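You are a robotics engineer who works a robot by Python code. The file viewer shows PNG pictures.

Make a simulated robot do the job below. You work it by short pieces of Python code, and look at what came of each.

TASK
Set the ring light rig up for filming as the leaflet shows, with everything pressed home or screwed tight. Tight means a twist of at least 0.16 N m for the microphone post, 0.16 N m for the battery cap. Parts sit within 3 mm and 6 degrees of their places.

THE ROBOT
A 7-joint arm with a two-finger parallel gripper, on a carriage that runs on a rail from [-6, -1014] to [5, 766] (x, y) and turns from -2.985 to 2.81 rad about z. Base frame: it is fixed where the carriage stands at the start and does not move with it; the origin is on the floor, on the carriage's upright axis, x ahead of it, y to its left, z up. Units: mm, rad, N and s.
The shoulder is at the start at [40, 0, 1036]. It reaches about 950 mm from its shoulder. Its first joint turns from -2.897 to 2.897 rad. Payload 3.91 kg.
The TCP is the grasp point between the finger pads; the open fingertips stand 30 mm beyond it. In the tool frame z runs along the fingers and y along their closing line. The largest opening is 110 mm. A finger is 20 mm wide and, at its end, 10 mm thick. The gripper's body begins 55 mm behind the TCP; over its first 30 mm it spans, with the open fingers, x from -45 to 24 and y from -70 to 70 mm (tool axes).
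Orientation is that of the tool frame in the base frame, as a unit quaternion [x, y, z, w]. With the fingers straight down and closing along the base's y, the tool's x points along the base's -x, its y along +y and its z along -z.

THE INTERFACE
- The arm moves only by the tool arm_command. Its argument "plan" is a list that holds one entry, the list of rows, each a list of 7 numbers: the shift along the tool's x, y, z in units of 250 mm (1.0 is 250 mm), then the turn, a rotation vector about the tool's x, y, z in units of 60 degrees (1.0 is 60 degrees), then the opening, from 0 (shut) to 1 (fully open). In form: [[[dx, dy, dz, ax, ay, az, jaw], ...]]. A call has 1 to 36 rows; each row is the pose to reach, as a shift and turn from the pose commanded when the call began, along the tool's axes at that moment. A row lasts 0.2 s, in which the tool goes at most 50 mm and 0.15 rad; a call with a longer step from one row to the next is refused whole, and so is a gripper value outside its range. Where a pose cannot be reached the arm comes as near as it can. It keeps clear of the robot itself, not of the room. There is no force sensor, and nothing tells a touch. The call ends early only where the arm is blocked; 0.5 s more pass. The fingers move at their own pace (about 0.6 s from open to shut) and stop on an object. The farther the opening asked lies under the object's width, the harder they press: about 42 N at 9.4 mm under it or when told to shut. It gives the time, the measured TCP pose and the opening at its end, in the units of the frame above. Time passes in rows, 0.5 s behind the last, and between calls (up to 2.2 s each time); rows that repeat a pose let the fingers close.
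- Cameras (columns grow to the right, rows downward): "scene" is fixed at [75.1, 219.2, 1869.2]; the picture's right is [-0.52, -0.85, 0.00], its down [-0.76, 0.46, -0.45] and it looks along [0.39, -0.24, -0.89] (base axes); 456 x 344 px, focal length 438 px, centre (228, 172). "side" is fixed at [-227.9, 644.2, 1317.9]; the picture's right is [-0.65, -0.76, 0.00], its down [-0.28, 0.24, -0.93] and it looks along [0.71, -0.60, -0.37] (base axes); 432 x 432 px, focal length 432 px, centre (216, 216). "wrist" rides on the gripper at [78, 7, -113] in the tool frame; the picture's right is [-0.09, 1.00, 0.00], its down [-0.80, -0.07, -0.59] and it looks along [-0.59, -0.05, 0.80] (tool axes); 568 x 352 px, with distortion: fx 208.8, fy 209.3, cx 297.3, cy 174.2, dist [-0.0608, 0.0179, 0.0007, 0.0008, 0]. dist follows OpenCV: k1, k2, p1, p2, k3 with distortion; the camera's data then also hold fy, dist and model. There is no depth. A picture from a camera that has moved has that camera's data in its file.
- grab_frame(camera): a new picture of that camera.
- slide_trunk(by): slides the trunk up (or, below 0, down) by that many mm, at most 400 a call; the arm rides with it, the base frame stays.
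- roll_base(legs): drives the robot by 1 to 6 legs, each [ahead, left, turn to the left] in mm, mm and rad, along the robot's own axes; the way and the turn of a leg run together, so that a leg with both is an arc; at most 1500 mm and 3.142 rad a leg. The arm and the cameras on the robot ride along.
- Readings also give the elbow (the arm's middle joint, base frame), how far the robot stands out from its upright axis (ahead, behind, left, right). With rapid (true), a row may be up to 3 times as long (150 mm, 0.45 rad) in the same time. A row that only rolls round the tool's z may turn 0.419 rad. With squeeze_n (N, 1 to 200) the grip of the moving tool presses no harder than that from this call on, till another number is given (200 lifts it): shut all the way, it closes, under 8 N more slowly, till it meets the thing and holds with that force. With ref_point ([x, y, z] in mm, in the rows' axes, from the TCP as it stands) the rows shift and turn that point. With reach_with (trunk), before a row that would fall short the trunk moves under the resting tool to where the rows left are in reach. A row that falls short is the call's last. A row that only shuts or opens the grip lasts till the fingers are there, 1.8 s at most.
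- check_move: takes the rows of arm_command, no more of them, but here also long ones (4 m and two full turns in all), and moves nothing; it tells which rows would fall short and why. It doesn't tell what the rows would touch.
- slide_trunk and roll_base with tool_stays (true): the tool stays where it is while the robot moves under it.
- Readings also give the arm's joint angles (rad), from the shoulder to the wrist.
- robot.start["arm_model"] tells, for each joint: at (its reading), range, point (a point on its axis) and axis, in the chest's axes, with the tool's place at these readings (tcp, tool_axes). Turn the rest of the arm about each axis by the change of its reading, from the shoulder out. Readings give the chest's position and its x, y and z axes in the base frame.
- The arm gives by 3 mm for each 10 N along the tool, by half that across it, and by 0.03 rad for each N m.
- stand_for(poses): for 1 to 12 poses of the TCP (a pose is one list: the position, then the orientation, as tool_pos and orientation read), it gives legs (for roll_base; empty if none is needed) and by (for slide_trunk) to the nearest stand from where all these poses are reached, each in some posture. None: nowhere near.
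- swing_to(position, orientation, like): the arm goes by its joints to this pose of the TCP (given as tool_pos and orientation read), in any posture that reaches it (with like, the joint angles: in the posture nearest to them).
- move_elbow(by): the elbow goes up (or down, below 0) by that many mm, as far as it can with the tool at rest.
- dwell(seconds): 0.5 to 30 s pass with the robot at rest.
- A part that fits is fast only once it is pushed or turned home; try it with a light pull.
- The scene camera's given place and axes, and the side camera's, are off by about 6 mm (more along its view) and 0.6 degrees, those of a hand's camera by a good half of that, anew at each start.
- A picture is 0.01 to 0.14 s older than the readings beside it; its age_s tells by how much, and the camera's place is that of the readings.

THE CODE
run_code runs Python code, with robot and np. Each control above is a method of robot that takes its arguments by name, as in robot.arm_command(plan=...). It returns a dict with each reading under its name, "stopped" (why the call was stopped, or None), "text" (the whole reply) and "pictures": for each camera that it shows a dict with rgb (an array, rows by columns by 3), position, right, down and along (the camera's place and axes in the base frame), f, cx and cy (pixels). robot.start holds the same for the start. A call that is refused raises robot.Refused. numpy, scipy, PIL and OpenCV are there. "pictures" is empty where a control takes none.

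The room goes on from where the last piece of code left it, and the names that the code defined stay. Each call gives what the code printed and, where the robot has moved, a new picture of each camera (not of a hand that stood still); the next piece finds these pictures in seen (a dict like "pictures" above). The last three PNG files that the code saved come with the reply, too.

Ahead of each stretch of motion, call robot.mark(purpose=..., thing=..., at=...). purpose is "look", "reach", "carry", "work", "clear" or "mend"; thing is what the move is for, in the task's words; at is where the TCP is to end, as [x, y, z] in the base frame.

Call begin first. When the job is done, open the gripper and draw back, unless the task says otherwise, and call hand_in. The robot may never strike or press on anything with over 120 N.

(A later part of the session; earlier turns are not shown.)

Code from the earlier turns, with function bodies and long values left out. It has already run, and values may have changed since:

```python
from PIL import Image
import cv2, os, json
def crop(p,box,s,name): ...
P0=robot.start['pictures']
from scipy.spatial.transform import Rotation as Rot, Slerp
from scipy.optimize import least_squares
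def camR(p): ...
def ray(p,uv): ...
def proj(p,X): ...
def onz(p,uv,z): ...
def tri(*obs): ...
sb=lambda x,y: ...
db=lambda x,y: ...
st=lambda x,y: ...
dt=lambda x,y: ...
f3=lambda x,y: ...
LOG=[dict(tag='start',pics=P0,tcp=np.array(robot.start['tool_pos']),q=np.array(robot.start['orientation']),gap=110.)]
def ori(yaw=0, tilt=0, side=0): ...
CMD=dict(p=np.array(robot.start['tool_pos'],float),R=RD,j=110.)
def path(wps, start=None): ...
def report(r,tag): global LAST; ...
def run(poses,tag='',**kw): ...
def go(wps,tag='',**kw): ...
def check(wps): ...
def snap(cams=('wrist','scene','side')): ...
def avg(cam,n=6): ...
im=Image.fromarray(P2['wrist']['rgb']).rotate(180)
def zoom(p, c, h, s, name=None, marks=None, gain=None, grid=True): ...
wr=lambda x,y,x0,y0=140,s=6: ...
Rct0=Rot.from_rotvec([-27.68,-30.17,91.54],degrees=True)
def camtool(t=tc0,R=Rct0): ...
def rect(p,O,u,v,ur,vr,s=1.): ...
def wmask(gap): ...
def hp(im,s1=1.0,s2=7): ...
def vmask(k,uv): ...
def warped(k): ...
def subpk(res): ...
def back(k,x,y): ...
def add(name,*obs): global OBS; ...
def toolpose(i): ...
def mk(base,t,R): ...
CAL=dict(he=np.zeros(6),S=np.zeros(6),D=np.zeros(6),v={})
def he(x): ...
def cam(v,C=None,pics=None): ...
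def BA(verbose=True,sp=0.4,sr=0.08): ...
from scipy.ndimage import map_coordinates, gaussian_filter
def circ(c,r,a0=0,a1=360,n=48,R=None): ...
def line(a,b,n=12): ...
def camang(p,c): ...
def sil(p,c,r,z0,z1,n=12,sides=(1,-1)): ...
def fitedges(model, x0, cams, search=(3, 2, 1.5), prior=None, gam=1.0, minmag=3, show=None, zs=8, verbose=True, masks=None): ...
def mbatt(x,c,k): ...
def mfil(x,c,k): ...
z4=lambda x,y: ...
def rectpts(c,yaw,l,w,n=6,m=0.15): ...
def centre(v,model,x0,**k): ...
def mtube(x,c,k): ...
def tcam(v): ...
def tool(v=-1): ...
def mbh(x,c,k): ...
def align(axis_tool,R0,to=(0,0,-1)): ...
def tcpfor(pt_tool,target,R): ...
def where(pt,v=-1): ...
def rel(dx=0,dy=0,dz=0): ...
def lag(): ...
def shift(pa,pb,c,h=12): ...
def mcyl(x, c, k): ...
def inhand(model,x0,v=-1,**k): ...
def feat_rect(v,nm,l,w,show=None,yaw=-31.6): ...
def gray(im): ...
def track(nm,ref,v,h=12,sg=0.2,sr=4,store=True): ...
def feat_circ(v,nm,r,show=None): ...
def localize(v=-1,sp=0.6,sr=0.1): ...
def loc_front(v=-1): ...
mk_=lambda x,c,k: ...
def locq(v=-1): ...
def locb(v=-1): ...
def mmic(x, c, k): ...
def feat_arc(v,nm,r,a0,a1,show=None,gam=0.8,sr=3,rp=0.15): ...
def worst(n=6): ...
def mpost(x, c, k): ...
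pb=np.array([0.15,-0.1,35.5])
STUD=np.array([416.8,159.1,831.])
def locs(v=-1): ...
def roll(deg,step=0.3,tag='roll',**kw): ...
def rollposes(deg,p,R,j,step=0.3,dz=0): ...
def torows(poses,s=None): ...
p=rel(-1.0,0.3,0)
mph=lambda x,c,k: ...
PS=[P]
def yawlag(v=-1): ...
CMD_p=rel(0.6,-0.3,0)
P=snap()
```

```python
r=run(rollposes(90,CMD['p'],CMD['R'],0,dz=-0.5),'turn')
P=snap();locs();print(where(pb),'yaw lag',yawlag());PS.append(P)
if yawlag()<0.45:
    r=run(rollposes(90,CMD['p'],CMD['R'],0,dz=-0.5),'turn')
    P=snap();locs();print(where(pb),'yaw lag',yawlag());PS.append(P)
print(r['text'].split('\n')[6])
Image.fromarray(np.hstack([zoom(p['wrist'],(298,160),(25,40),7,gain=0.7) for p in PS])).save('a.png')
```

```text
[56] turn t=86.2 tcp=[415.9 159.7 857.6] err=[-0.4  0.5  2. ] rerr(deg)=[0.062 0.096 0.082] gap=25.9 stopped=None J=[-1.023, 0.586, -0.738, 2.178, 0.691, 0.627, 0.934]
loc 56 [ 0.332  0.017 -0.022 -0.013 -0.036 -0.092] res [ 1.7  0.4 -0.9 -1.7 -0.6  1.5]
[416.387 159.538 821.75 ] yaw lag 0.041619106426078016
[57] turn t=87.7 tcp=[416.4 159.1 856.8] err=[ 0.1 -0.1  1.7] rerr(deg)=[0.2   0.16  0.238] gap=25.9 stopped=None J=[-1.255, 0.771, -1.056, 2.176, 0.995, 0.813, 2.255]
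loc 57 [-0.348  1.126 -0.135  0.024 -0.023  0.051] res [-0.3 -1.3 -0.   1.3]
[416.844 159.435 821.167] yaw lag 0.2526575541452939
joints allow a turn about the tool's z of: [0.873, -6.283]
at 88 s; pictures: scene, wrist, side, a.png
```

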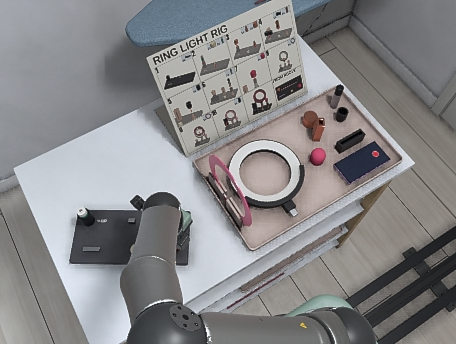

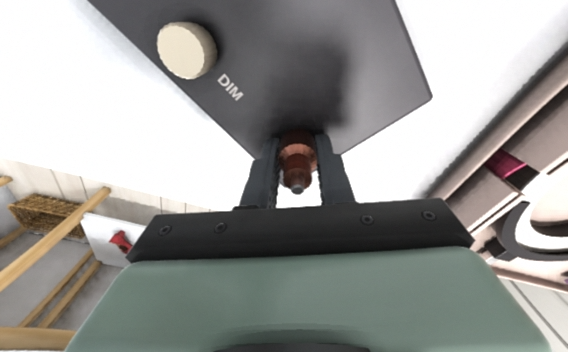

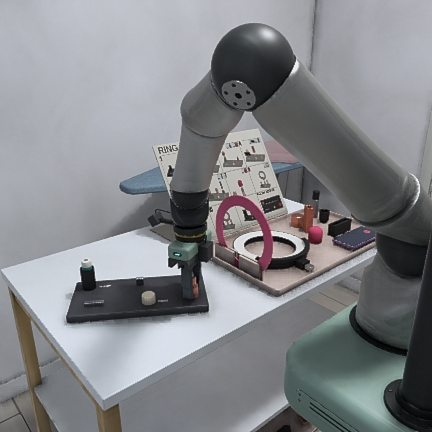

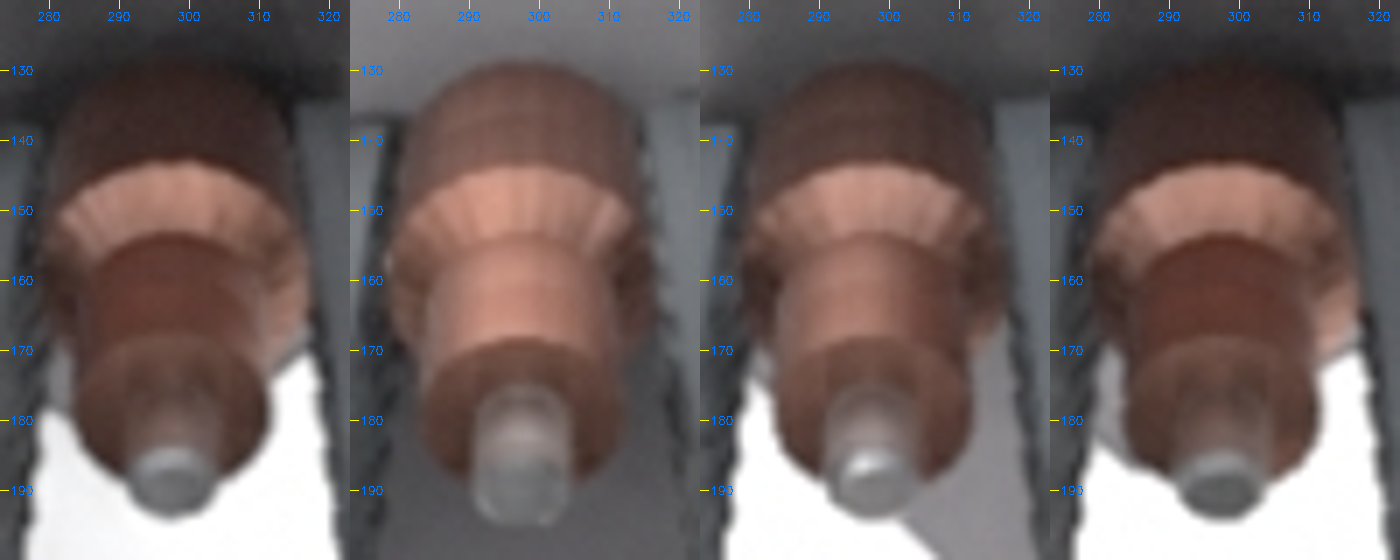

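```python
A,B=LOG[52]['pics'],LOG[57]['pics']
for nm,c,h in(('shoulder',(298,145),(10,6)),('tip',(298,188),(8,8)),('knob',(187,50),34),('DIM',(231,87),16),('corner',(428,96),12),('tray',(508,165),22),('red far',(121,241),16),('basket',(50,215),30),('ring',(540,230),24)):
    try: print(nm,shift(A['wrist'],B['wrist'],c,h))
    except Exception as e: print(nm,'fail')
print('side post',shift(A['side'],B['side'],(195,287),(3,12)),'side finger',shift(A['side'],B['side'],(187,296),(5,5)),'plate',shift(A['side'],B['side'],(100,310),(35,14)))
for v in(50,51,52,53,54,55,56,57):
    L=LOG[v];print(v,'yawlag',round(yawlag(v),2),'J',L['joints'],'z',tool(v)[0])
Image.fromarray(np.hstack([zoom(p['wrist'],(298,160),(25,40),10,gain=0.6) for p in (A,B)])).save('a.png')
Image.fromarray(np.hstack([zoom(p['side'],(192,285),(16,20),16,gain=0.7) for p in (A,B)])).save('b.png')
```

```text
shoulder [-0.399  0.475  0.995]
tip [-0.165  0.618  0.994]
knob [-0.651 -0.173  0.998]
DIM [-0.15   0.227  0.998]
corner [1.566 1.563 0.999]
tray [0.718 2.364 0.996]
red far [-0.448 -1.681  0.991]
basket [-0.795 -2.478  0.994]
ring [-0.012  2.164  0.998]
side post [0.067 0.29  0.967] side finger [0.035 0.247 0.993] plate [-0.011 -0.004  1.   ]
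50 yawlag -0.03 J [-0.073, 0.483, 0.382, 2.178, -0.346, 0.538, -2.498] z [416.713 158.989 859.695]
51 yawlag 0.17 J [-0.721, 0.483, -0.372, 2.18, 0.342, 0.527, -0.155] z [416.746 159.41  858.833]
52 yawlag 0.14 J [-1.257, 0.764, -1.054, 2.182, 0.993, 0.803, 2.26] z [416.701 159.035 857.757]
53 yawlag 0.14 J [-0.056, 0.489, 0.396, 2.178, -0.365, 0.534, -2.66] z [418.188 158.135 858.36 ]
54 yawlag 0.24 J [-0.058, 0.489, 0.398, 2.182, -0.365, 0.532, -2.66] z [416.888 159.104 858.162]
55 yawlag 0.2 J [-0.71, 0.483, -0.356, 2.182, 0.33, 0.52, -0.318] z [416.151 159.766 857.528]
56 yawlag 0.04 J [-1.023, 0.586, -0.738, 2.178, 0.691, 0.627, 0.934] z [416.598 159.402 857.249]
57 yawlag 0.25 J [-1.255, 0.771, -1.056, 2.176, 0.995, 0.813, 2.255] z [416.829 159.139 856.667]
at 88 s; pictures: a.png, b.png
```

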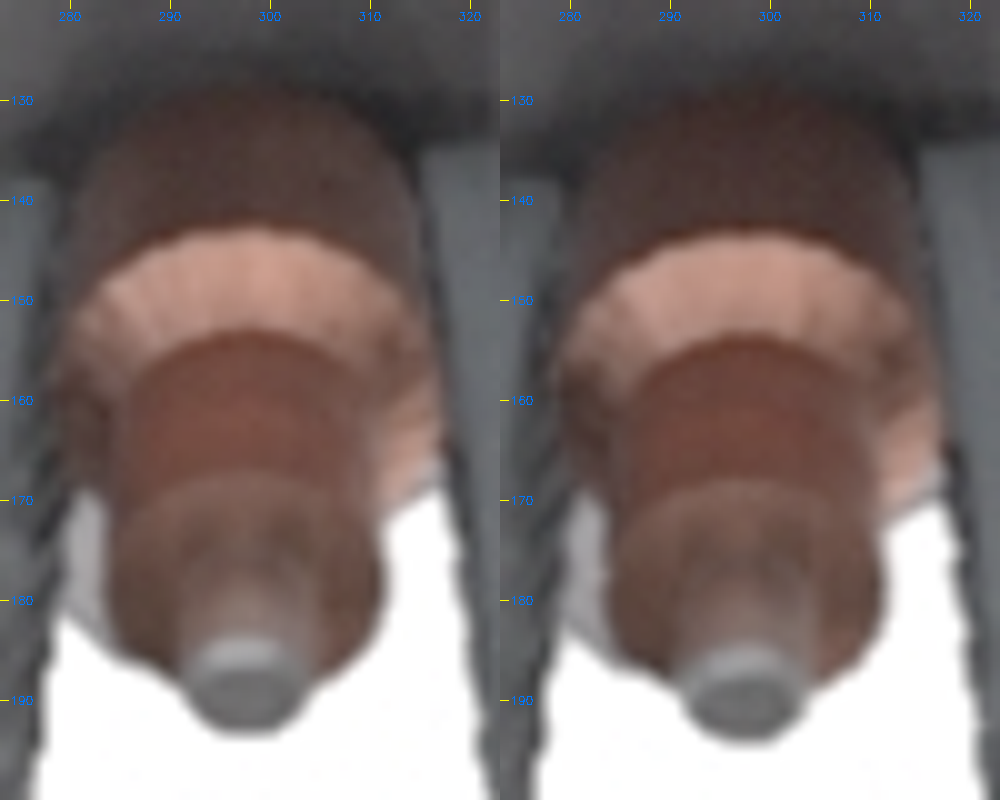

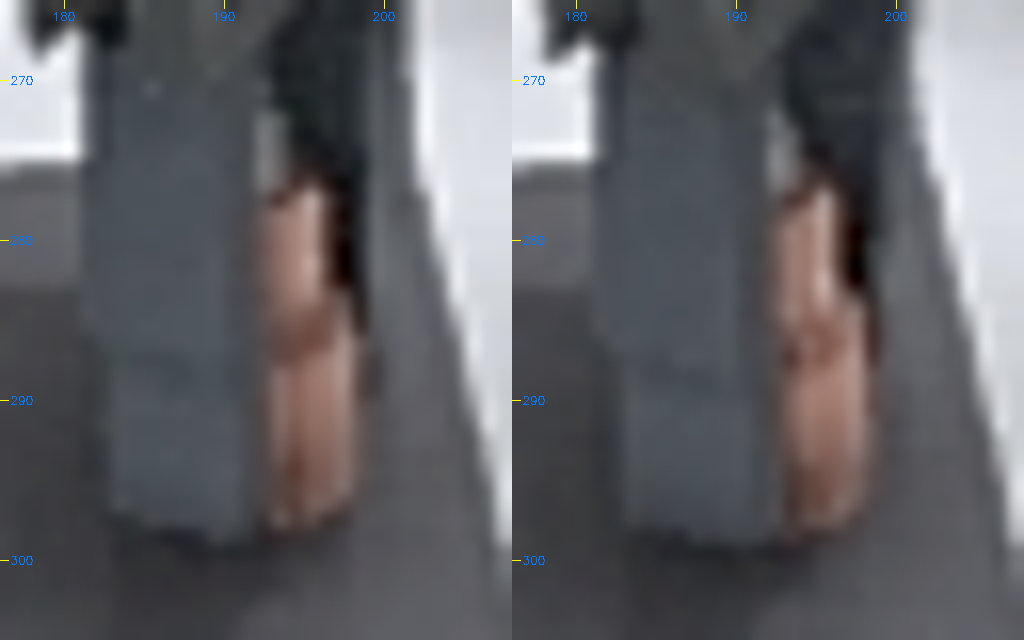

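```python
def relpose(va,vb,fe):
    ca=cam(va);X=[];U=[]
    for c,h,z in fe:
        s=shift(LOG[va]['pics']['wrist'],LOG[vb]['pics']['wrist'],c,h)
        X.append(onz(ca,c,z));U.append(np.array(c)+s[:2])
    p,R=tool(va);t,Rc=he(CAL['he'])
    def res(d):
        R2=Rot.from_rotvec(d[3:],degrees=True)*R;return (proj(mk(ca,p+d[:3]+R2.apply(t),R2*Rc),X)-np.array(U)).ravel()
    s=least_squares(res,np.zeros(6));print('move',s.x,'sd',np.sqrt(np.diag(np.linalg.inv(s.jac.T@s.jac)))*0.1,'res',s.fun.round(2))
relpose(52,57,[((187,50),34,835),((231,87),16,819),((428,96),12,819),((508,165),22,835),((121,241),16,0),((50,215),30,0),((540,230),24,825)])
for v in(52,57):
    L=LOG[v];w=L['pics']['wrist'];Rc=Rot.from_matrix(camR(w).T)*Rct0.inv()
    print(v,np.degrees((Rc*L['cmd']['R'].inv()).as_rotvec()),np.degrees((Rot.from_quat(L['q'])*L['cmd']['R'].inv()).as_rotvec()),L['cmd']['R'].as_quat())
```

```text
move [ 0.243  0.031 -1.369  0.064  0.318  0.328] sd [0.031 0.043 0.056 0.018 0.019 0.011] res [ 0.05 -0.02 -0.02 -0.02 -0.18  0.03  0.24  0.04 -0.16 -0.21  0.11  0.21 -0.11 -0.02]
52 [ 0.096 -0.204  0.186] [ 0.16  -0.2    0.013] [0.978 0.208 0.    0.   ]
57 [0.212 0.146 0.165] [0.2   0.16  0.238] [0.978 0.208 0.    0.   ]
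at 88 s; pictures: none, as the robot has not moved
```

```python
def relpose2(va,vb,fe,sr=5,verbose=True):
    if vb<0:vb+=len(LOG)
    ca=cam(va);X=[];U=[];m=wmask(LOG[vb]['gap']);CAL['v'].pop(vb,None)
    for it in range(2):
        cb=cam(vb);X=[];U=[]
        for c,h,z in fe:
            Xc=onz(ca,c,z);ub=proj(cb,Xc)
            if not(h*.7<ub[0]<568-h*.7 and h*.7<ub[1]<352-h*.7) or not m[int(ub[1]),int(ub[0])]: continue
            us=np.arange(-h,h+.1,0.5);UU,VV=np.meshgrid(us+c[0],us+c[1]);K=np.array([[ca['f'],0,ca['cx']],[0,ca['fy'],ca['cy']],[0,0,1]])
            n=cv2.undistortPoints(np.stack([UU,VV],-1).reshape(-1,1,2),K,np.array(ca['dist']))[:,0];d=np.c_[n,np.ones(len(n))]@camR(ca)
            XX=ca['position']+d*((z-ca['position'][2])/d[:,2])[:,None];q=(proj(cb,XX)-0.5).reshape(UU.shape+(2,)).astype(np.float32)
            a=cv2.remap(gray(ca['rgb']),(UU-.5).astype(np.float32),(VV-.5).astype(np.float32),cv2.INTER_CUBIC,borderMode=cv2.BORDER_REPLICATE);b=cv2.remap(gray(cb['rgb']),q[...,0],q[...,1],cv2.INTER_CUBIC,borderMode=cv2.BORDER_REPLICATE)
            f=lambda g:cv2.GaussianBlur(g,(0,0),1.5);k=2*sr if it==0 else 4
            pk=subpk(cv2.matchTemplate(f(b),f(a)[k:-k,k:-k],cv2.TM_CCOEFF_NORMED))
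            if pk is None or pk[2]<0.88: continue
            X.append(Xc);U.append(proj(cb,onz(ca,(c[0]+(pk[0]-k)/2,c[1]+(pk[1]-k)/2),z)))
        def res(d): return np.r_[(np.atleast_2d(proj(cam(vb,dict(CAL,v={vb:d})),X))-np.array(U)).ravel()/0.15,d/[.7,.7,.7,.3,.3,.3]]
        s=least_squares(res,np.zeros(6),loss='soft_l1');CAL['v'][vb]=s.x
    if verbose: print(vb,'n',len(X),'corr',s.x,'res',(s.fun[:-6]*.15).round(1),'| yawlag',round(yawlag(vb),2),'tcp',tool(vb)[0])
FE=[((187,50),30,835),((231,87),18,819),((428,96),14,819),((508,165),22,835),((121,241),16,0),((50,215),26,0),((540,230),22,825),((100,195),16,0),((30,245),20,0),((470,190),16,816),((520,195),16,835)]
relpose2(52,57,FE);print(yawlag(52))
r=run([(CMD['p'],CMD['R'],0)]+rollposes(20,CMD['p'],CMD['R'],0,step=0.12),'turn',squeeze_n=28)
P=snap();relpose2(52,-1,FE);print('plate',shift(B['side'],P['side'],(100,310),(35,14)))
Image.fromarray(np.hstack([zoom(p['wrist'],(298,160),(25,40),10,gain=0.6) for p in (B,P)])).save('a.png')
```

```text
57 n 11 corr [-0.183  1.06  -0.408  0.018 -0.024  0.296] res [-0.   0.  -0.  -0.  -0.1  0.   0.2  0.1 -0.  -0.2  0.1  0.  -0.1  0.2  0.3 -0.1 -0.5  0.3  0.9 -1.  -0.2 -0.1] | yawlag 0.5 tcp [416.994 159.073 856.393]
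0.13508907025379022
[58] turn t=88.8 tcp=[416.3 159.2 856.8] err=[ 0.  -0.   1.7] rerr(deg)=[ 0.233 -0.107  0.242] gap=25.4 stopped=None J=[-1.297, 0.822, -1.121, 2.182, 1.058, 0.862, 2.555]
58 n 3 corr [-0.245  0.6   -1.48   0.171 -0.088  0.195] res [-0.   0.1  0.1 -0.2 -0.   0. ] | yawlag 0.43 tcp [416.565 159.206 855.586]
plate [-0.017  0.024  0.999]
at 89 s; pictures: scene, wrist, side, a.png
```

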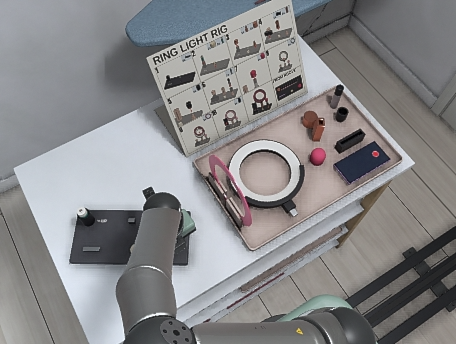

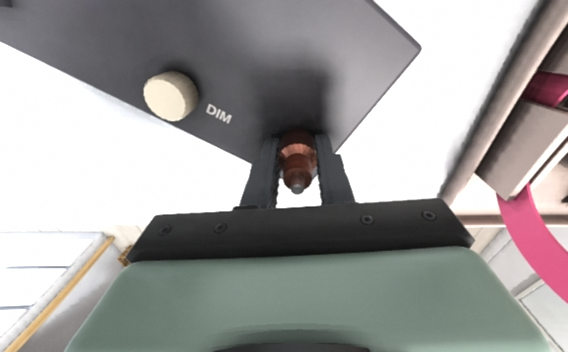

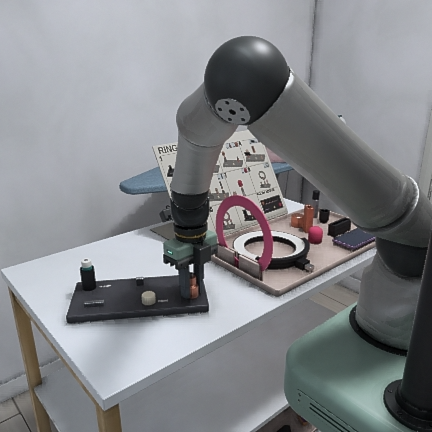

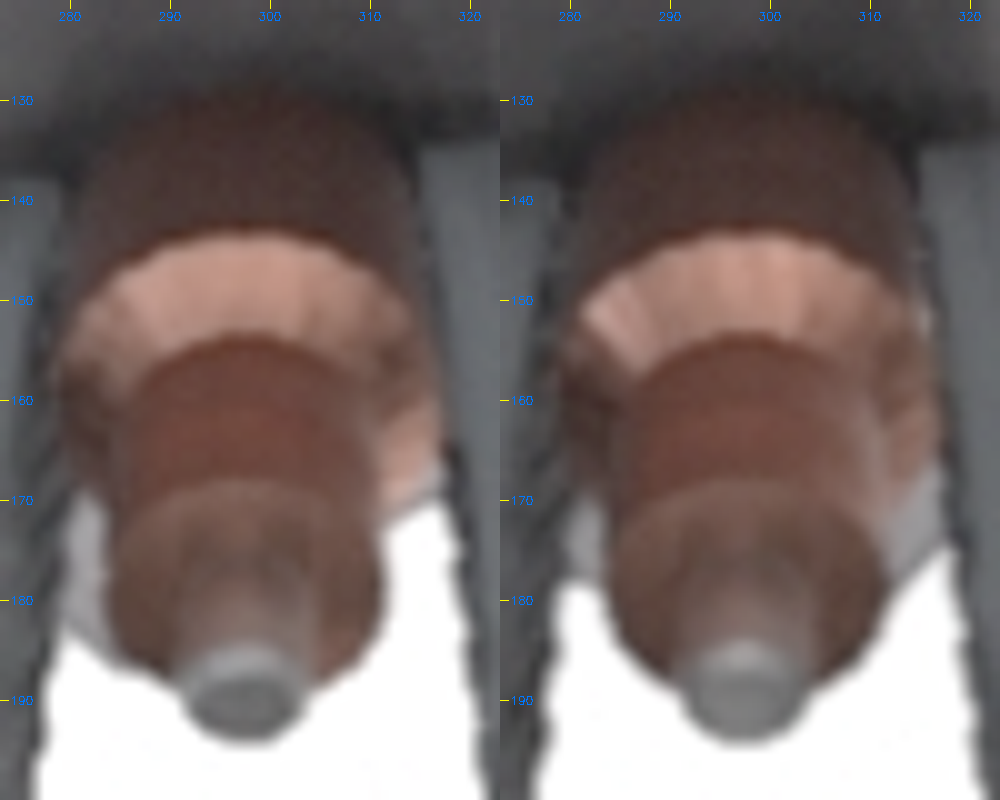

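```python
FE2=[((170,96),30,835),((219,113),18,819),((414,47),14,819),((540,90),22,835),((110,235),16,0),((50,250),26,0),((520,205),22,900),((455,195),16,816),((20,30),16,810),((490,165),16,835),((530,150),16,835)]
for u in(48,49,58): relpose2(50,u,FE2)
print(yawlag(50),tool(50)[0])
print('post in picture',shift(LOG[50]['pics']['wrist'],P['wrist'],(298,145),(10,6)),shift(LOG[50]['pics']['wrist'],P['wrist'],(298,188),8))
print('side post',shift(LOG[50]['pics']['side'],P['side'],(194,287),(4,12)))
Image.fromarray(np.hstack([zoom(p['side'],(192,285),(16,20),16,gain=0.7) for p in (LOG[50]['pics'],P)])).save('b.png')
```

```text
48 n 8 corr [-0.056 -0.497 -0.231  0.216 -0.27   0.002] res [-0.  -0.2  0.1  0.2  0.6  0.1 -0.4 -0.   0.1 -0.   0.4  1.1 -0.1  0.  -0.1 -0.2] | yawlag -0.09 tcp [416.993 157.716 868.832]
49 n 9 corr [ 1.015  0.728 -0.785  0.039 -0.023 -0.021] res [-0.1  0.1 -0.   0.   0.3 -0.   0.1  0.1  0.1  0.1 -0.1 -0.  -1.4 -0.6 -0.1  0.2  0.9 -0.1] | yawlag -0.02 tcp [417.296 158.947 861.74 ]
58 n 10 corr [ 0.059  0.313 -0.102 -0.033  0.076  0.038] res [-0.2 -0.  -0.1 -0.1 -0.1 -0.  -0.  -0.  -0.1 -0.1 -0.2 -0.4  1.5  1.5  0.2  0.2 -0.1 -0.1 -0.  -1.4] | yawlag 0.28 tcp [416.87  158.92  856.964]
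-0.029263493718562968 [416.713 158.989 859.695]
post in picture [0.122 0.422 0.996] [-0.177  0.393  0.998]
side post [-0.004  1.173  0.955]
at 89 s; pictures: b.png
```

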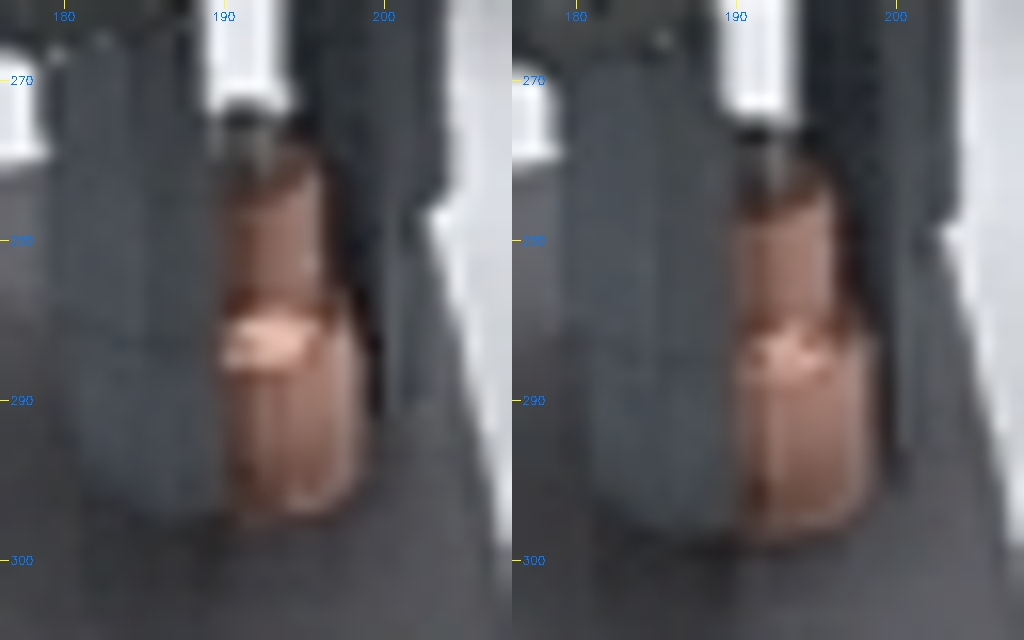

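```python
p=np.array([416.2,159.3,857.0])
ps=[(p,CMD['R'],46),(p,CMD['R'],46)]+rollposes(-385,p,CMD['R'],46,step=0.41)
r=run(ps,'rewind',squeeze_n=20)
P=snap();locs();print(where(pb));print(r['text'].split('\n')[6])
e=STUD[:2]-tool()[0][:2];print(e)
p=rel(*(0.6*e),0)
r=run([(p,CMD['R'],36),(p,CMD['R'],0)],'post regrip')
P=snap();locs();print(where(pb),yawlag(),inhand(mph,[0,0,0],prior=[2,2,0.01],gam=0.8,verbose=False))
```

```text
[59] rewind t=92.9 tcp=[416.5 160.8 857.1] err=[0.3 1.5 0.1] rerr(deg)=[-0.222 -0.057  0.184] gap=45.7 stopped=None J=[0.024, 0.513, 0.501, 2.176, -0.469, 0.557, -2.824]
loc 59 [ 0.288  0.311 -0.542  0.004 -0.022  0.017] res [-0.1 -1.3  0.1  1. ]
[417.058 160.045 821.172]
joints allow a turn about the tool's z of: [6.283, -0.698]
[-0.129 -0.882]
[60] post regrip t=94.7 tcp=[417.4 160.9 857.9] err=[1.278 2.129 0.9  ] rerr(deg)=[-0.111 -0.029  0.184] gap=26.6 stopped=None J=[0.056, 0.518, 0.532, 2.178, -0.492, 0.562, -2.806]
loc 60 [-1.022 -0.236 -0.721 -0.001 -0.003  0.036] res [-0.5 -1.2  0.5  1.4]
[417.157 159.338 821.617] 0.2587853519316349 [ 0.457 -0.022 -0.   ]
at 95 s; pictures: scene, wrist, side
```

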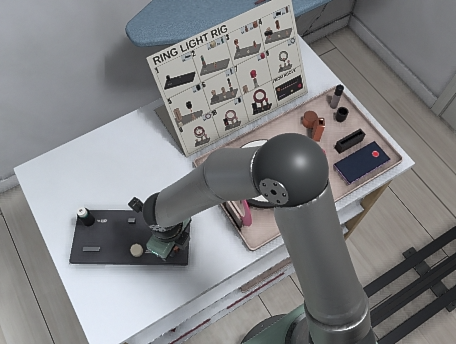

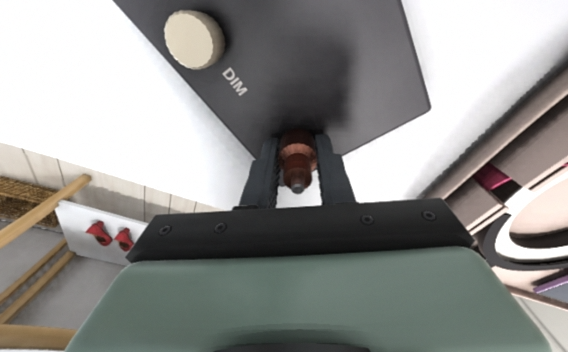

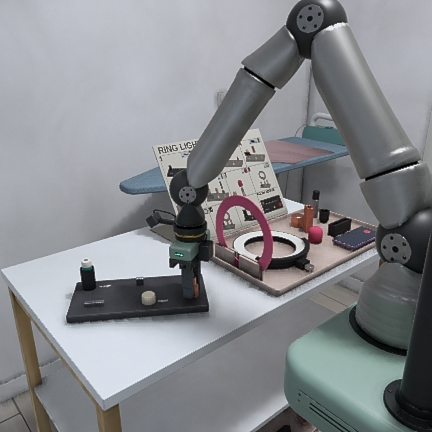

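```python
REF=P
def plateshift(P):
    out=[]
    for c,h in(((75,315),(12,10)),):
        out+=list(shift(REF['side'],P['side'],c,h)[:2])
    return np.array(out)
def stroke(parts,p,dz,locf,pt,lim=0.6,**kw):
    for a in parts:
        r=run(rollposes(a,np.array([p[0],p[1],CMD['p'][2]]),CMD['R'],0,dz=dz),'turn',**kw)
        P=snap();locf();s=plateshift(P);print('   part',where(pt),'yawlag',round(yawlag(),2),'plate',s)
        if yawlag()>lim or np.abs(s).max()>0.6 or r['stopped']: return False
    return True
print(stroke([77]*5,(416.4,159.2),-0.35,locs,pb,squeeze_n=13))
```

```text
[61] turn t=96.3 tcp=[417.5 161.1 857.7] err=[1.1  1.9  1.05] rerr(deg)=[ 0.047  0.105 -0.262] gap=26.2 stopped=None J=[-0.211, 0.469, 0.22, 2.176, -0.199, 0.515, -1.717]
loc 61 [-0.415 -0.215 -0.243  0.003 -0.001 -0.042] res [ 0.6  0.2 -0.3 -0.2]
   part [416.455 158.975 821.734] yawlag -0.3 plate [0.013 0.096]
[62] turn t=97.9 tcp=[417.5 161.  857.4] err=[1.1 1.8 1.1] rerr(deg)=[ 0.155 -0.049 -0.23 ] gap=26.2 stopped=None J=[-0.508, 0.463, -0.126, 2.18, 0.124, 0.503, -0.672]
   part [417.061 159.683 821.892] yawlag -0.12 plate [ 0.051 -0.058]
[63] turn t=99.5 tcp=[417.3 159.8 857.2] err=[0.9  0.6  1.25] rerr(deg)=[ 0.112 -0.022 -0.013] gap=26.2 stopped=None J=[-0.808, 0.508, -0.476, 2.178, 0.449, 0.546, 0.38]
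loc 63 [-0.641 -0.257 -0.719 -0.038  0.014  0.032] res [-0.1  0.4 -0.2 -0.9]
   part [416.174 159.474 821.52 ] yawlag -0.0 plate [ 0.029 -0.023]
[64] turn t=101.0 tcp=[417.2 159.7 856.9] err=[0.8 0.5 1.3] rerr(deg)=[ 0.087  0.074 -0.083] gap=26.2 stopped=None J=[-1.075, 0.618, -0.805, 2.178, 0.763, 0.654, 1.452]
loc 64 [-0.604  0.266 -0.053  0.003  0.01   0.018] res [-0.2 -0. ]
   part [416.957 159.812 821.075] yawlag -0.07 plate [ 0.032 -0.019]
[65] turn t=102.6 tcp=[415.8 159.5 855.7] err=[-0.6   0.3   0.45] rerr(deg)=[0.115 0.004 0.013] gap=26.2 stopped=None J=[-1.26, 0.782, -1.066, 2.18, 1.014, 0.819, 2.592]
loc 65 [ 0.331  0.399 -0.008  0.014 -0.034  0.027] res [ 0.  -1.3 -0.2  1.2]
   part [417.066 159.444 820.281] yawlag 0.04 plate [0.022 0.021]
True
at 103 s; pictures: scene, wrist, side
```

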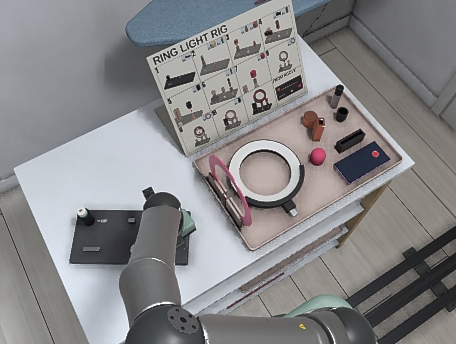

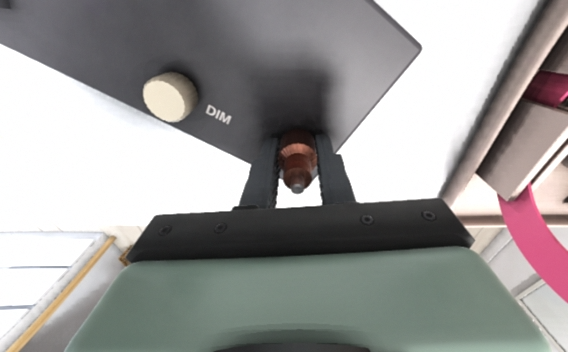

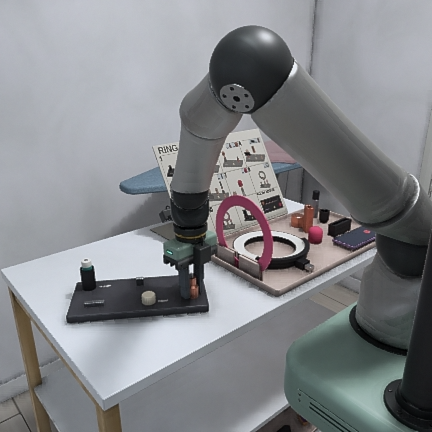

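```python
relpose2(50,65,FE2)
for v in(58,65):
    Q=LOG[v]['pics']
    print(v,'post in picture',shift(LOG[50]['pics']['wrist'],Q['wrist'],(298,145),(10,6)),shift(LOG[50]['pics']['wrist'],Q['wrist'],(298,188),8),'side',shift(LOG[50]['pics']['side'],Q['side'],(194,287),(4,12)),shift(LOG[50]['pics']['side'],Q['side'],(191,272),(3,4)))
Image.fromarray(np.hstack([zoom(LOG[v]['pics']['side'],(192,285),(14,20),16,gain=0.7) for v in(50,58,65)])).save('b.png')
Image.fromarray(np.hstack([zoom(LOG[v]['pics']['wrist'],(298,160),(25,40),9,gain=0.6) for v in(50,58,65)])).save('a.png')
```

```text
65 n 9 corr [0.482 0.06  0.234 0.038 0.013 0.054] res [-0.3  0.  -0.1  0.  -0.   0.1  0.7 -0.3 -0.4 -0.1 -0.4 -0.1  0.2  0.1  0.2  0.1 -0.2 -0.9] | yawlag 0.07 tcp [417.041 158.863 856.021]
58 post in picture [0.122 0.422 0.996] [-0.177  0.393  0.998] side [-0.004  1.173  0.955] [0.173 0.765 0.986]
65 post in picture [-0.154  0.249  0.999] [-0.111 -0.114  0.997] side [0.108 1.438 0.929] [0.054 1.842 0.984]
at 103 s; pictures: b.png, a.png
```

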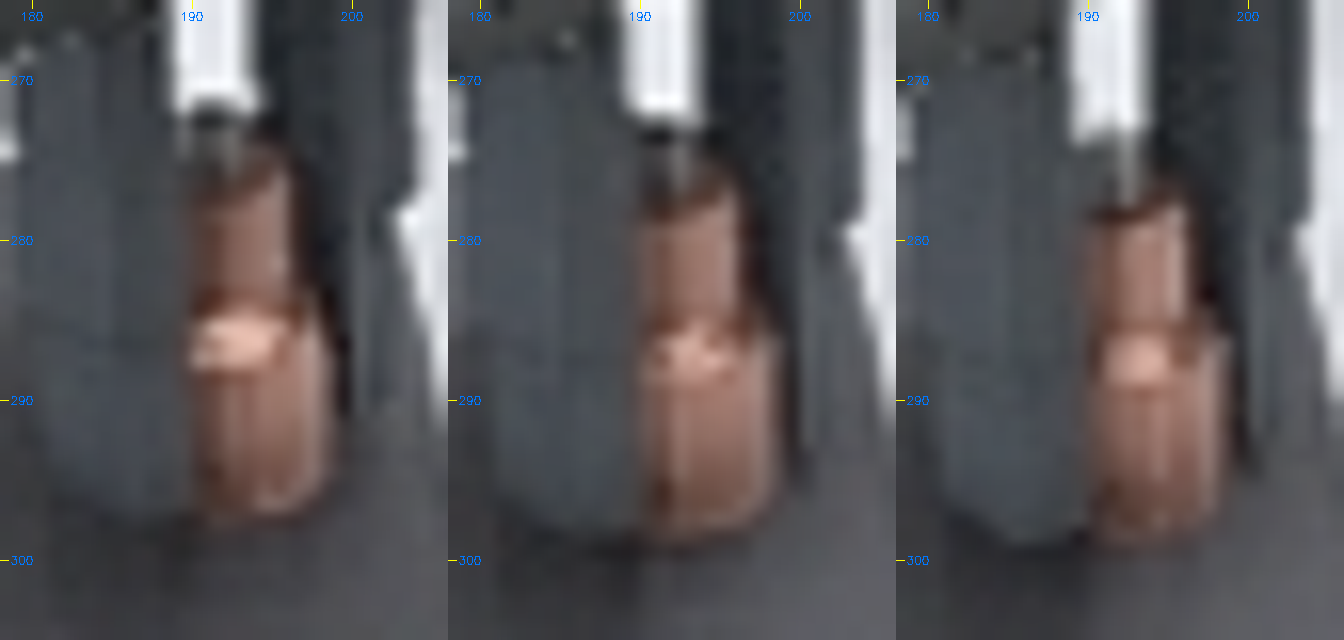

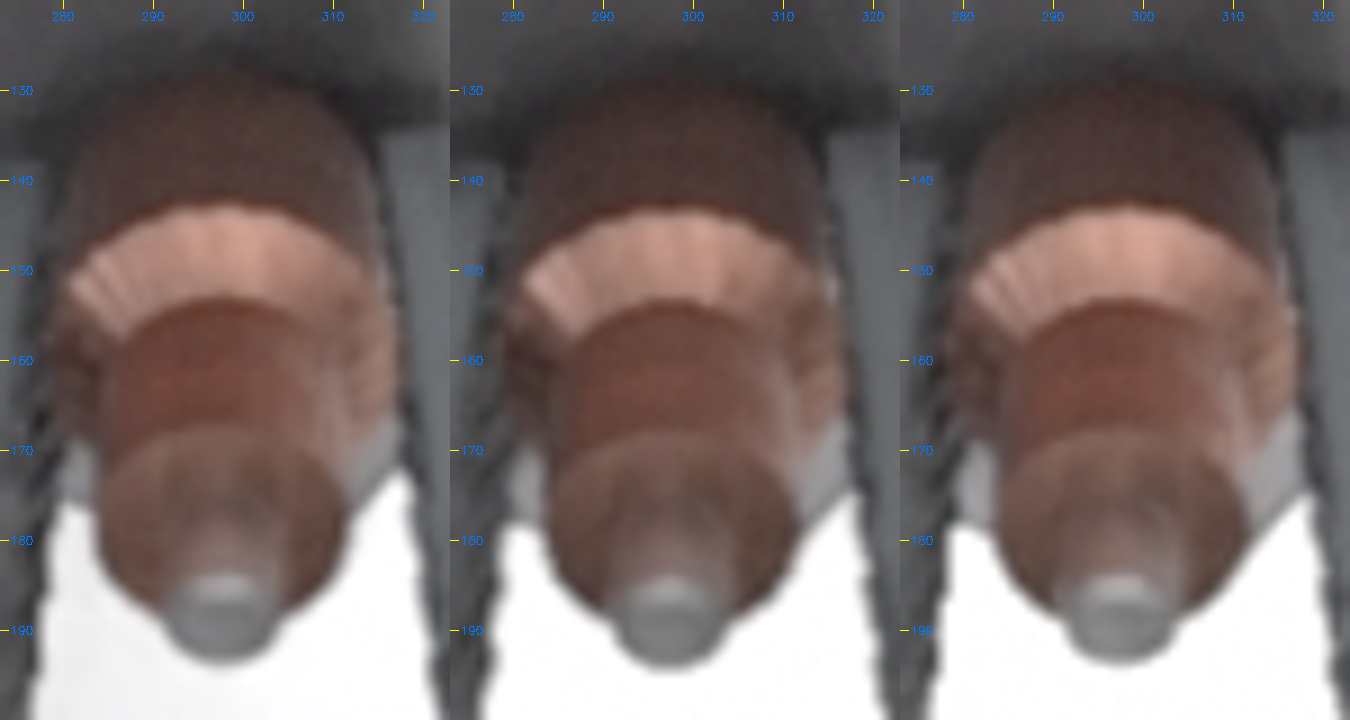

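```python
p=np.array([416.3,158.8,856.2])
ps=[(p,CMD['R'],46),(p,CMD['R'],46)]+rollposes(-385,p,CMD['R'],46,step=0.41)
r=run(ps,'rewind')
P=snap();locs()
e=STUD[:2]-tool()[0][:2];print(e)
p=rel(*(0.6*e),0)
r=run([(p,CMD['R'],36),(p,CMD['R'],0)],'post regrip',squeeze_n=14)
P=snap();locs();print(where(pb),yawlag(),inhand(mph,[0,0,0],prior=[2,2,0.01],gam=0.8,verbose=False))
print(stroke([110,90,65,60,60],(416.4,159.1),-0.3,locs,pb,lim=0.45))
```

```text
[66] rewind t=106.7 tcp=[418.5 159.7 855.2] err=[ 2.2  0.9 -1. ] rerr(deg)=[-0.168  0.193  0.435] gap=46.6 stopped=None J=[0.068, 0.532, 0.548, 2.178, -0.525, 0.562, -2.78]
loc 66 [-0.927  0.203 -0.971  0.007 -0.008  0.042] res [-0.8 -1.7  0.7  1.7]
[-0.787  0.357]
[67] post regrip t=108.7 tcp=[416.3 159.1 856.2] err=[0.472 0.086 0.   ] rerr(deg)=[-0.14   0.082 -0.288] gap=26.5 stopped=None J=[0.068, 0.531, 0.55, 2.18, -0.52, 0.562, -2.775]
loc 67 [-0.201  0.642 -0.911  0.011 -0.015  0.032] res [-0.8 -1.9  0.5  1.5]
[416.49  158.87  819.509] -0.17612333888583634 [ 0.596 -0.078 -0.   ]
[68] turn t=111.0 tcp=[417.1 160.5 854.7] err=[ 0.7  1.4 -1.2] rerr(deg)=[ 0.174 -0.149  0.083] gap=26.5 stopped=None J=[-0.332, 0.464, 0.08, 2.182, -0.07, 0.496, -1.265]
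   part [416.6   159.267 819.038] yawlag 0.11 plate [ 0.008 -0.015]
[69] turn t=112.6 tcp=[417.7 160.6 854.3] err=[ 1.3  1.5 -1.3] rerr(deg)=[ 0.132 -0.219 -0.053] gap=26.5 stopped=None J=[-0.675, 0.487, -0.319, 2.182, 0.305, 0.508, -0.033]
   part [417.853 159.936 819.049] yawlag -0.02 plate [ 0.018 -0.059]
[70] turn t=113.9 tcp=[417.  158.9 855.1] err=[ 0.6 -0.2 -0.2] rerr(deg)=[ 0.155  0.047 -0.206] gap=26.5 stopped=None J=[-0.897, 0.541, -0.583, 2.182, 0.56, 0.565, 0.878]
loc 70 [-0.072  0.012  0.075 -0.019 -0.031 -0.04 ] res [ 0.8  0.7 -0.5 -2.2 -0.5  1.1]
   part [416.598 159.321 818.793] yawlag -0.32 plate [0.028 0.006]
[71] turn t=115.3 tcp=[416.6 159.  855. ] err=[ 0.2 -0.1 -0. ] rerr(deg)=[ 0.109  0.474 -0.086] gap=26.5 stopped=None J=[-1.096, 0.639, -0.836, 2.176, 0.798, 0.672, 1.717]
loc 71 [-0.296  1.003 -0.017  0.013  0.005  0.017] res [-0.2 -0.2]
   part [416.919 159.377 819.203] yawlag -0.07 plate [ 0.008 -0.031]
[72] turn t=116.7 tcp=[416.  159.3 855.5] err=[-0.4  0.2  0.8] rerr(deg)=[0.229 0.008 0.013] gap=26.4 stopped=None J=[-1.25, 0.766, -1.045, 2.182, 0.997, 0.798, 2.606]
loc 72 [ 0.386  0.553 -0.448  0.01  -0.035  0.03 ] res [-0.7 -2.   0.5  1.6]
   part [417.144 159.161 820.087] yawlag 0.01 plate [0.014 0.105]
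True
at 117 s; pictures: scene, wrist, side
```

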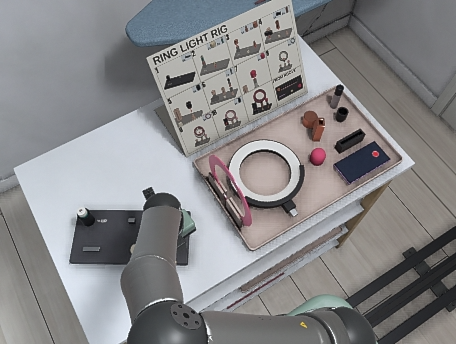

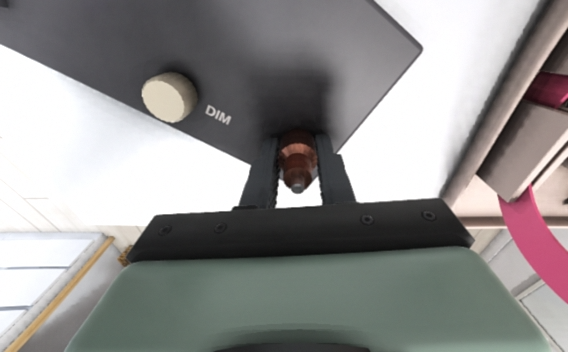

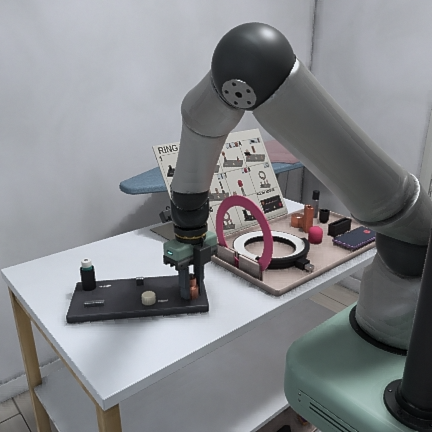

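```python
relpose2(50,72,FE2);relpose2(65,72,FE2)
for v in(58,65,72):
    Q=LOG[v]['pics']
    print(v,'post in picture',shift(LOG[50]['pics']['wrist'],Q['wrist'],(298,145),(10,6)),shift(LOG[50]['pics']['wrist'],Q['wrist'],(298,188),8),'side',shift(LOG[50]['pics']['side'],Q['side'],(194,287),(4,12)),shift(LOG[50]['pics']['side'],Q['side'],(191,272),(3,4)))
Image.fromarray(np.hstack([zoom(LOG[v]['pics']['side'],(192,285),(14,20),16,gain=0.7) for v in(58,65,72)])).save('b.png')
Image.fromarray(np.hstack([zoom(LOG[v]['pics']['wrist'],(298,160),(25,40),9,gain=0.6) for v in(58,65,72)])).save('a.png')
for v in range(58,73): print(v,LOG[v]['gap'],np.round(LOG[v]['joints'],3))
```

```text
72 n 7 corr [ 0.57   0.608 -0.71  -0.011 -0.02   0.252] res [ 0.   0.1  0.  -0.1 -0.4  0.   0.1 -0.1 -0.   0.1 -0.1 -0.2 -0.   0. ] | yawlag 0.24 tcp [417.104 158.997 855.325]
72 n 10 corr [ 0.562  0.585 -0.78   0.021 -0.083  0.27 ] res [ 0.5 -0.1  0.2 -0.1 -0.3  0.  -0.5  0.5  0.5  0.4  0.3 -0.   0.7  0.3 -0.1 -0.1 -0.1 -0.  -0.  -0.9] | yawlag 0.25 tcp [417.096 158.974 855.254]
58 post in picture [0.122 0.422 0.996] [-0.177  0.393  0.998] side [-0.004  1.173  0.955] [0.173 0.765 0.986]
65 post in picture [-0.154  0.249  0.999] [-0.111 -0.114  0.997] side [0.108 1.438 0.929] [0.054 1.842 0.984]
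72 post in picture [-0.067  0.139  0.995] [ 0.215 -0.061  0.996] side [0.06  1.945 0.936] [0.114 2.1   0.996]
58 25.4 [-1.297  0.822 -1.121  2.182  1.058  0.862  2.555]
59 45.7 [ 0.024  0.513  0.501  2.176 -0.469  0.557 -2.824]
60 26.6 [ 0.056  0.518  0.532  2.178 -0.492  0.562 -2.806]
61 26.2 [-0.211  0.469  0.22   2.176 -0.199  0.515 -1.717]
62 26.2 [-0.508  0.463 -0.126  2.18   0.124  0.503 -0.672]
63 26.2 [-0.808  0.508 -0.476  2.178  0.449  0.546  0.38 ]
64 26.2 [-1.075  0.618 -0.805  2.178  0.763  0.654  1.452]
65 26.2 [-1.26   0.782 -1.066  2.18   1.014  0.819  2.592]
66 46.6 [ 0.068  0.532  0.548  2.178 -0.525  0.562 -2.78 ]
67 26.5 [ 0.068  0.531  0.55   2.18  -0.52   0.562 -2.775]
68 26.5 [-0.332  0.464  0.08   2.182 -0.07   0.496 -1.265]
69 26.5 [-0.675  0.487 -0.319  2.182  0.305  0.508 -0.033]
70 26.5 [-0.897  0.541 -0.583  2.182  0.56   0.565  0.878]
71 26.5 [-1.096  0.639 -0.836  2.176  0.798  0.672  1.717]
72 26.4 [-1.25   0.766 -1.045  2.182  0.997  0.798  2.606]
at 117 s; pictures: b.png, a.png
```

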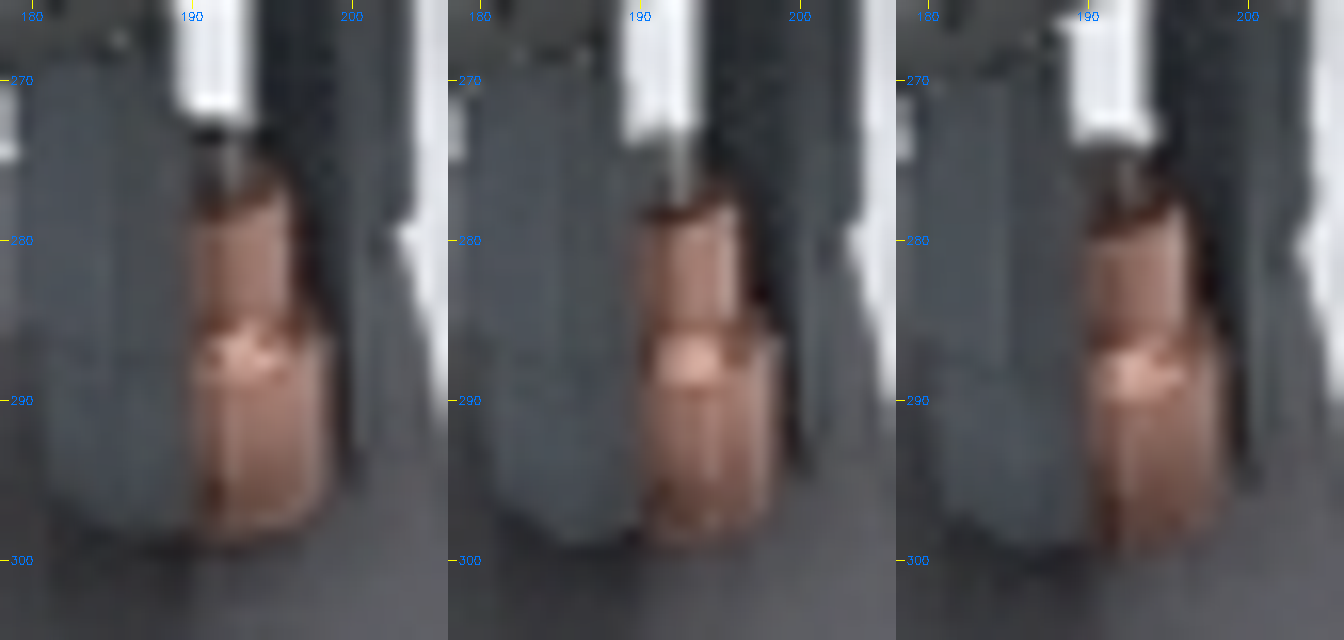

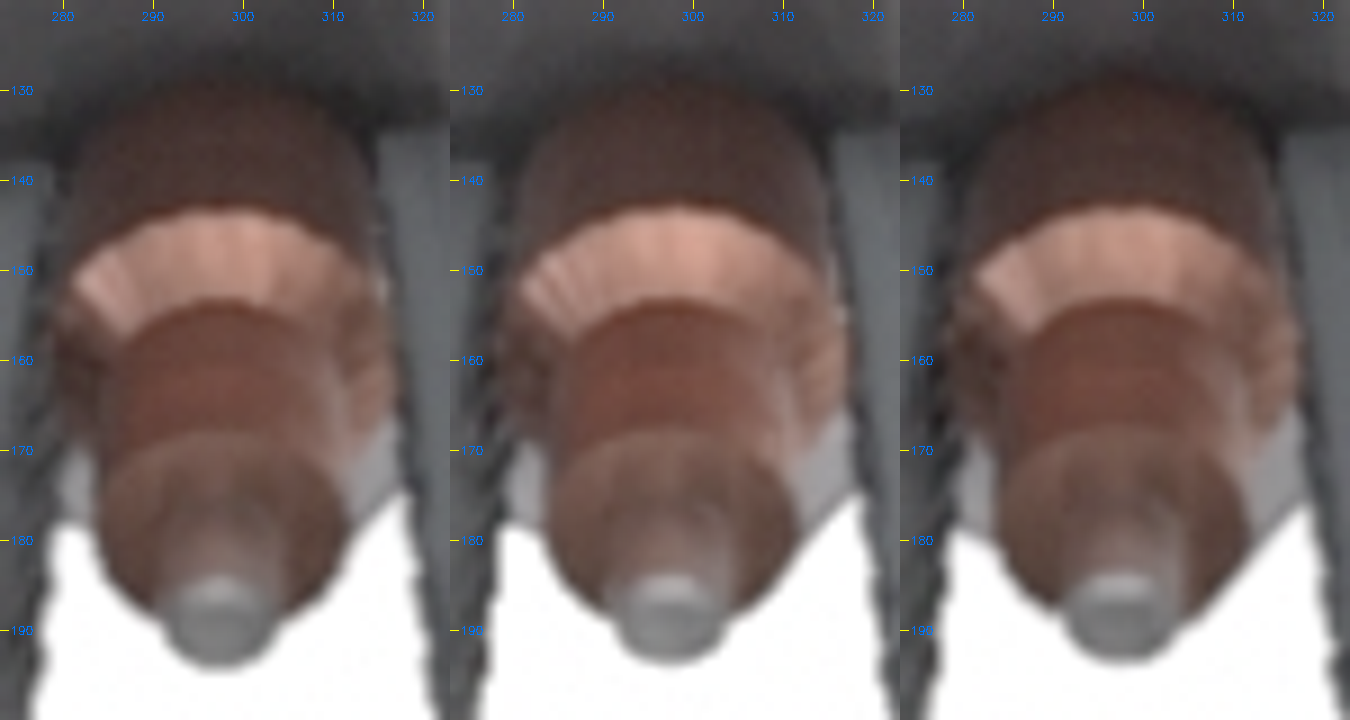

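```python
def unwrap(v,r0,z0,r1,z1,c=(0.4,0),a=(-62,62),n=249,m=9):
    cT=tcam(v);g=np.log(gray(cT['rgb'])+8)
    pr=[]
    for t in np.linspace(0,1,m):
        uv=proj(cT,circ([c[0],c[1],z0+(z1-z0)*t],r0+(r1-r0)*t,a[0],a[1],n))-0.5
        pr.append(map_coordinates(g,[uv[:,1],uv[:,0]],order=3))
    return np.linspace(a[0],a[1],n),np.mean(pr,0)
from scipy.ndimage import gaussian_filter1d
import matplotlib
rows=[];vs=[47,48,49,50,51,52,54,55,56,57,58,60,61,62,63,64,65,67,68,69,70,71,72]
spec=0
for v in vs:
    a,p1=unwrap(v,12.6,11,10.2,8.5);_,p2=unwrap(v,13.1,31,13.1,15)
    d1=p1-gaussian_filter1d(p1,10);d2=p2-gaussian_filter1d(p2,10);w=np.hanning(len(a))
    spec=spec+np.array([[abs(np.sum(d*w*np.exp(-1j*N*np.radians(a)))) for N in range(12,66,2)] for d in(d1,d2)])
    rows.append(np.tile(np.r_[d1,d2],(12,1)))
print(np.c_[np.arange(12,66,2),spec.T].round(1).T)
im=np.clip(128+np.vstack(rows)*1800,0,255).astype(np.uint8);im=cv2.resize(im,None,fx=2.5,fy=3,interpolation=cv2.INTER_NEAREST);im=cv2.cvtColor(im,cv2.COLOR_GRAY2RGB)
for i,v in enumerate(vs): cv2.putText(im,str(v),(2,i*36+24),0,0.6,(255,255,0),2)
Image.fromarray(im).save('a.png')
```

```text
Traceback (most recent call last):
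  File "code81", line 10, in <module>
    import matplotlib
ModuleNotFoundError: No module named 'matplotlib'
at 117 s; pictures: none, as the robot has not moved
```

```python
rows=[];vs=[47,48,49,50,51,52,54,55,56,57,58,60,61,62,63,64,65,67,68,69,70,71,72]
spec=0
for v in vs:
    a,p1=unwrap(v,12.6,11,10.2,8.5);_,p2=unwrap(v,13.1,31,13.1,15)
    d1=p1-gaussian_filter1d(p1,10);d2=p2-gaussian_filter1d(p2,10);w=np.hanning(len(a))
    spec=spec+np.array([[abs(np.sum(d*w*np.exp(-1j*N*np.radians(a)))) for N in range(12,66,2)] for d in(d1,d2)])
    rows.append(np.tile(np.r_[d1,d2],(12,1)))
print(np.c_[np.arange(12,66,2),spec.T].round(1).T)
im=np.clip(128+np.vstack(rows)*1800,0,255).astype(np.uint8);im=cv2.resize(im,None,fx=2.5,fy=3,interpolation=cv2.INTER_NEAREST);im=cv2.cvtColor(im,cv2.COLOR_GRAY2RGB)
for i,v in enumerate(vs): cv2.putText(im,str(v),(2,i*36+24),0,0.6,(255,255,0),2)
Image.fromarray(im).save('a.png')
```

```text
[[12.  14.  16.  18.  20.  22.  24.  26.  28.  30.  32.  34.  36.  38.  40.  42.  44.  46.  48.  50.  52.  54.  56.  58.  60.  62.  64. ]
 [14.2 17.  20.8 21.1 20.3 15.8 17.5 15.1 11.7 13.5 12.6  8.9  5.5  4.7  3.8  2.7  2.3  2.   1.4  1.5  1.5  1.2  0.9  0.8  0.6  0.5  0.4]
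 [ 4.9  5.5  6.5 10.5 13.6 14.7 15.2 11.3  6.3  5.3  5.8  5.3  4.6  3.9  2.8  2.5  3.3  3.9  3.9  3.6  3.   2.4  1.9  1.6  1.4  1.3  1.3]]
at 117 s; pictures: a.png
```

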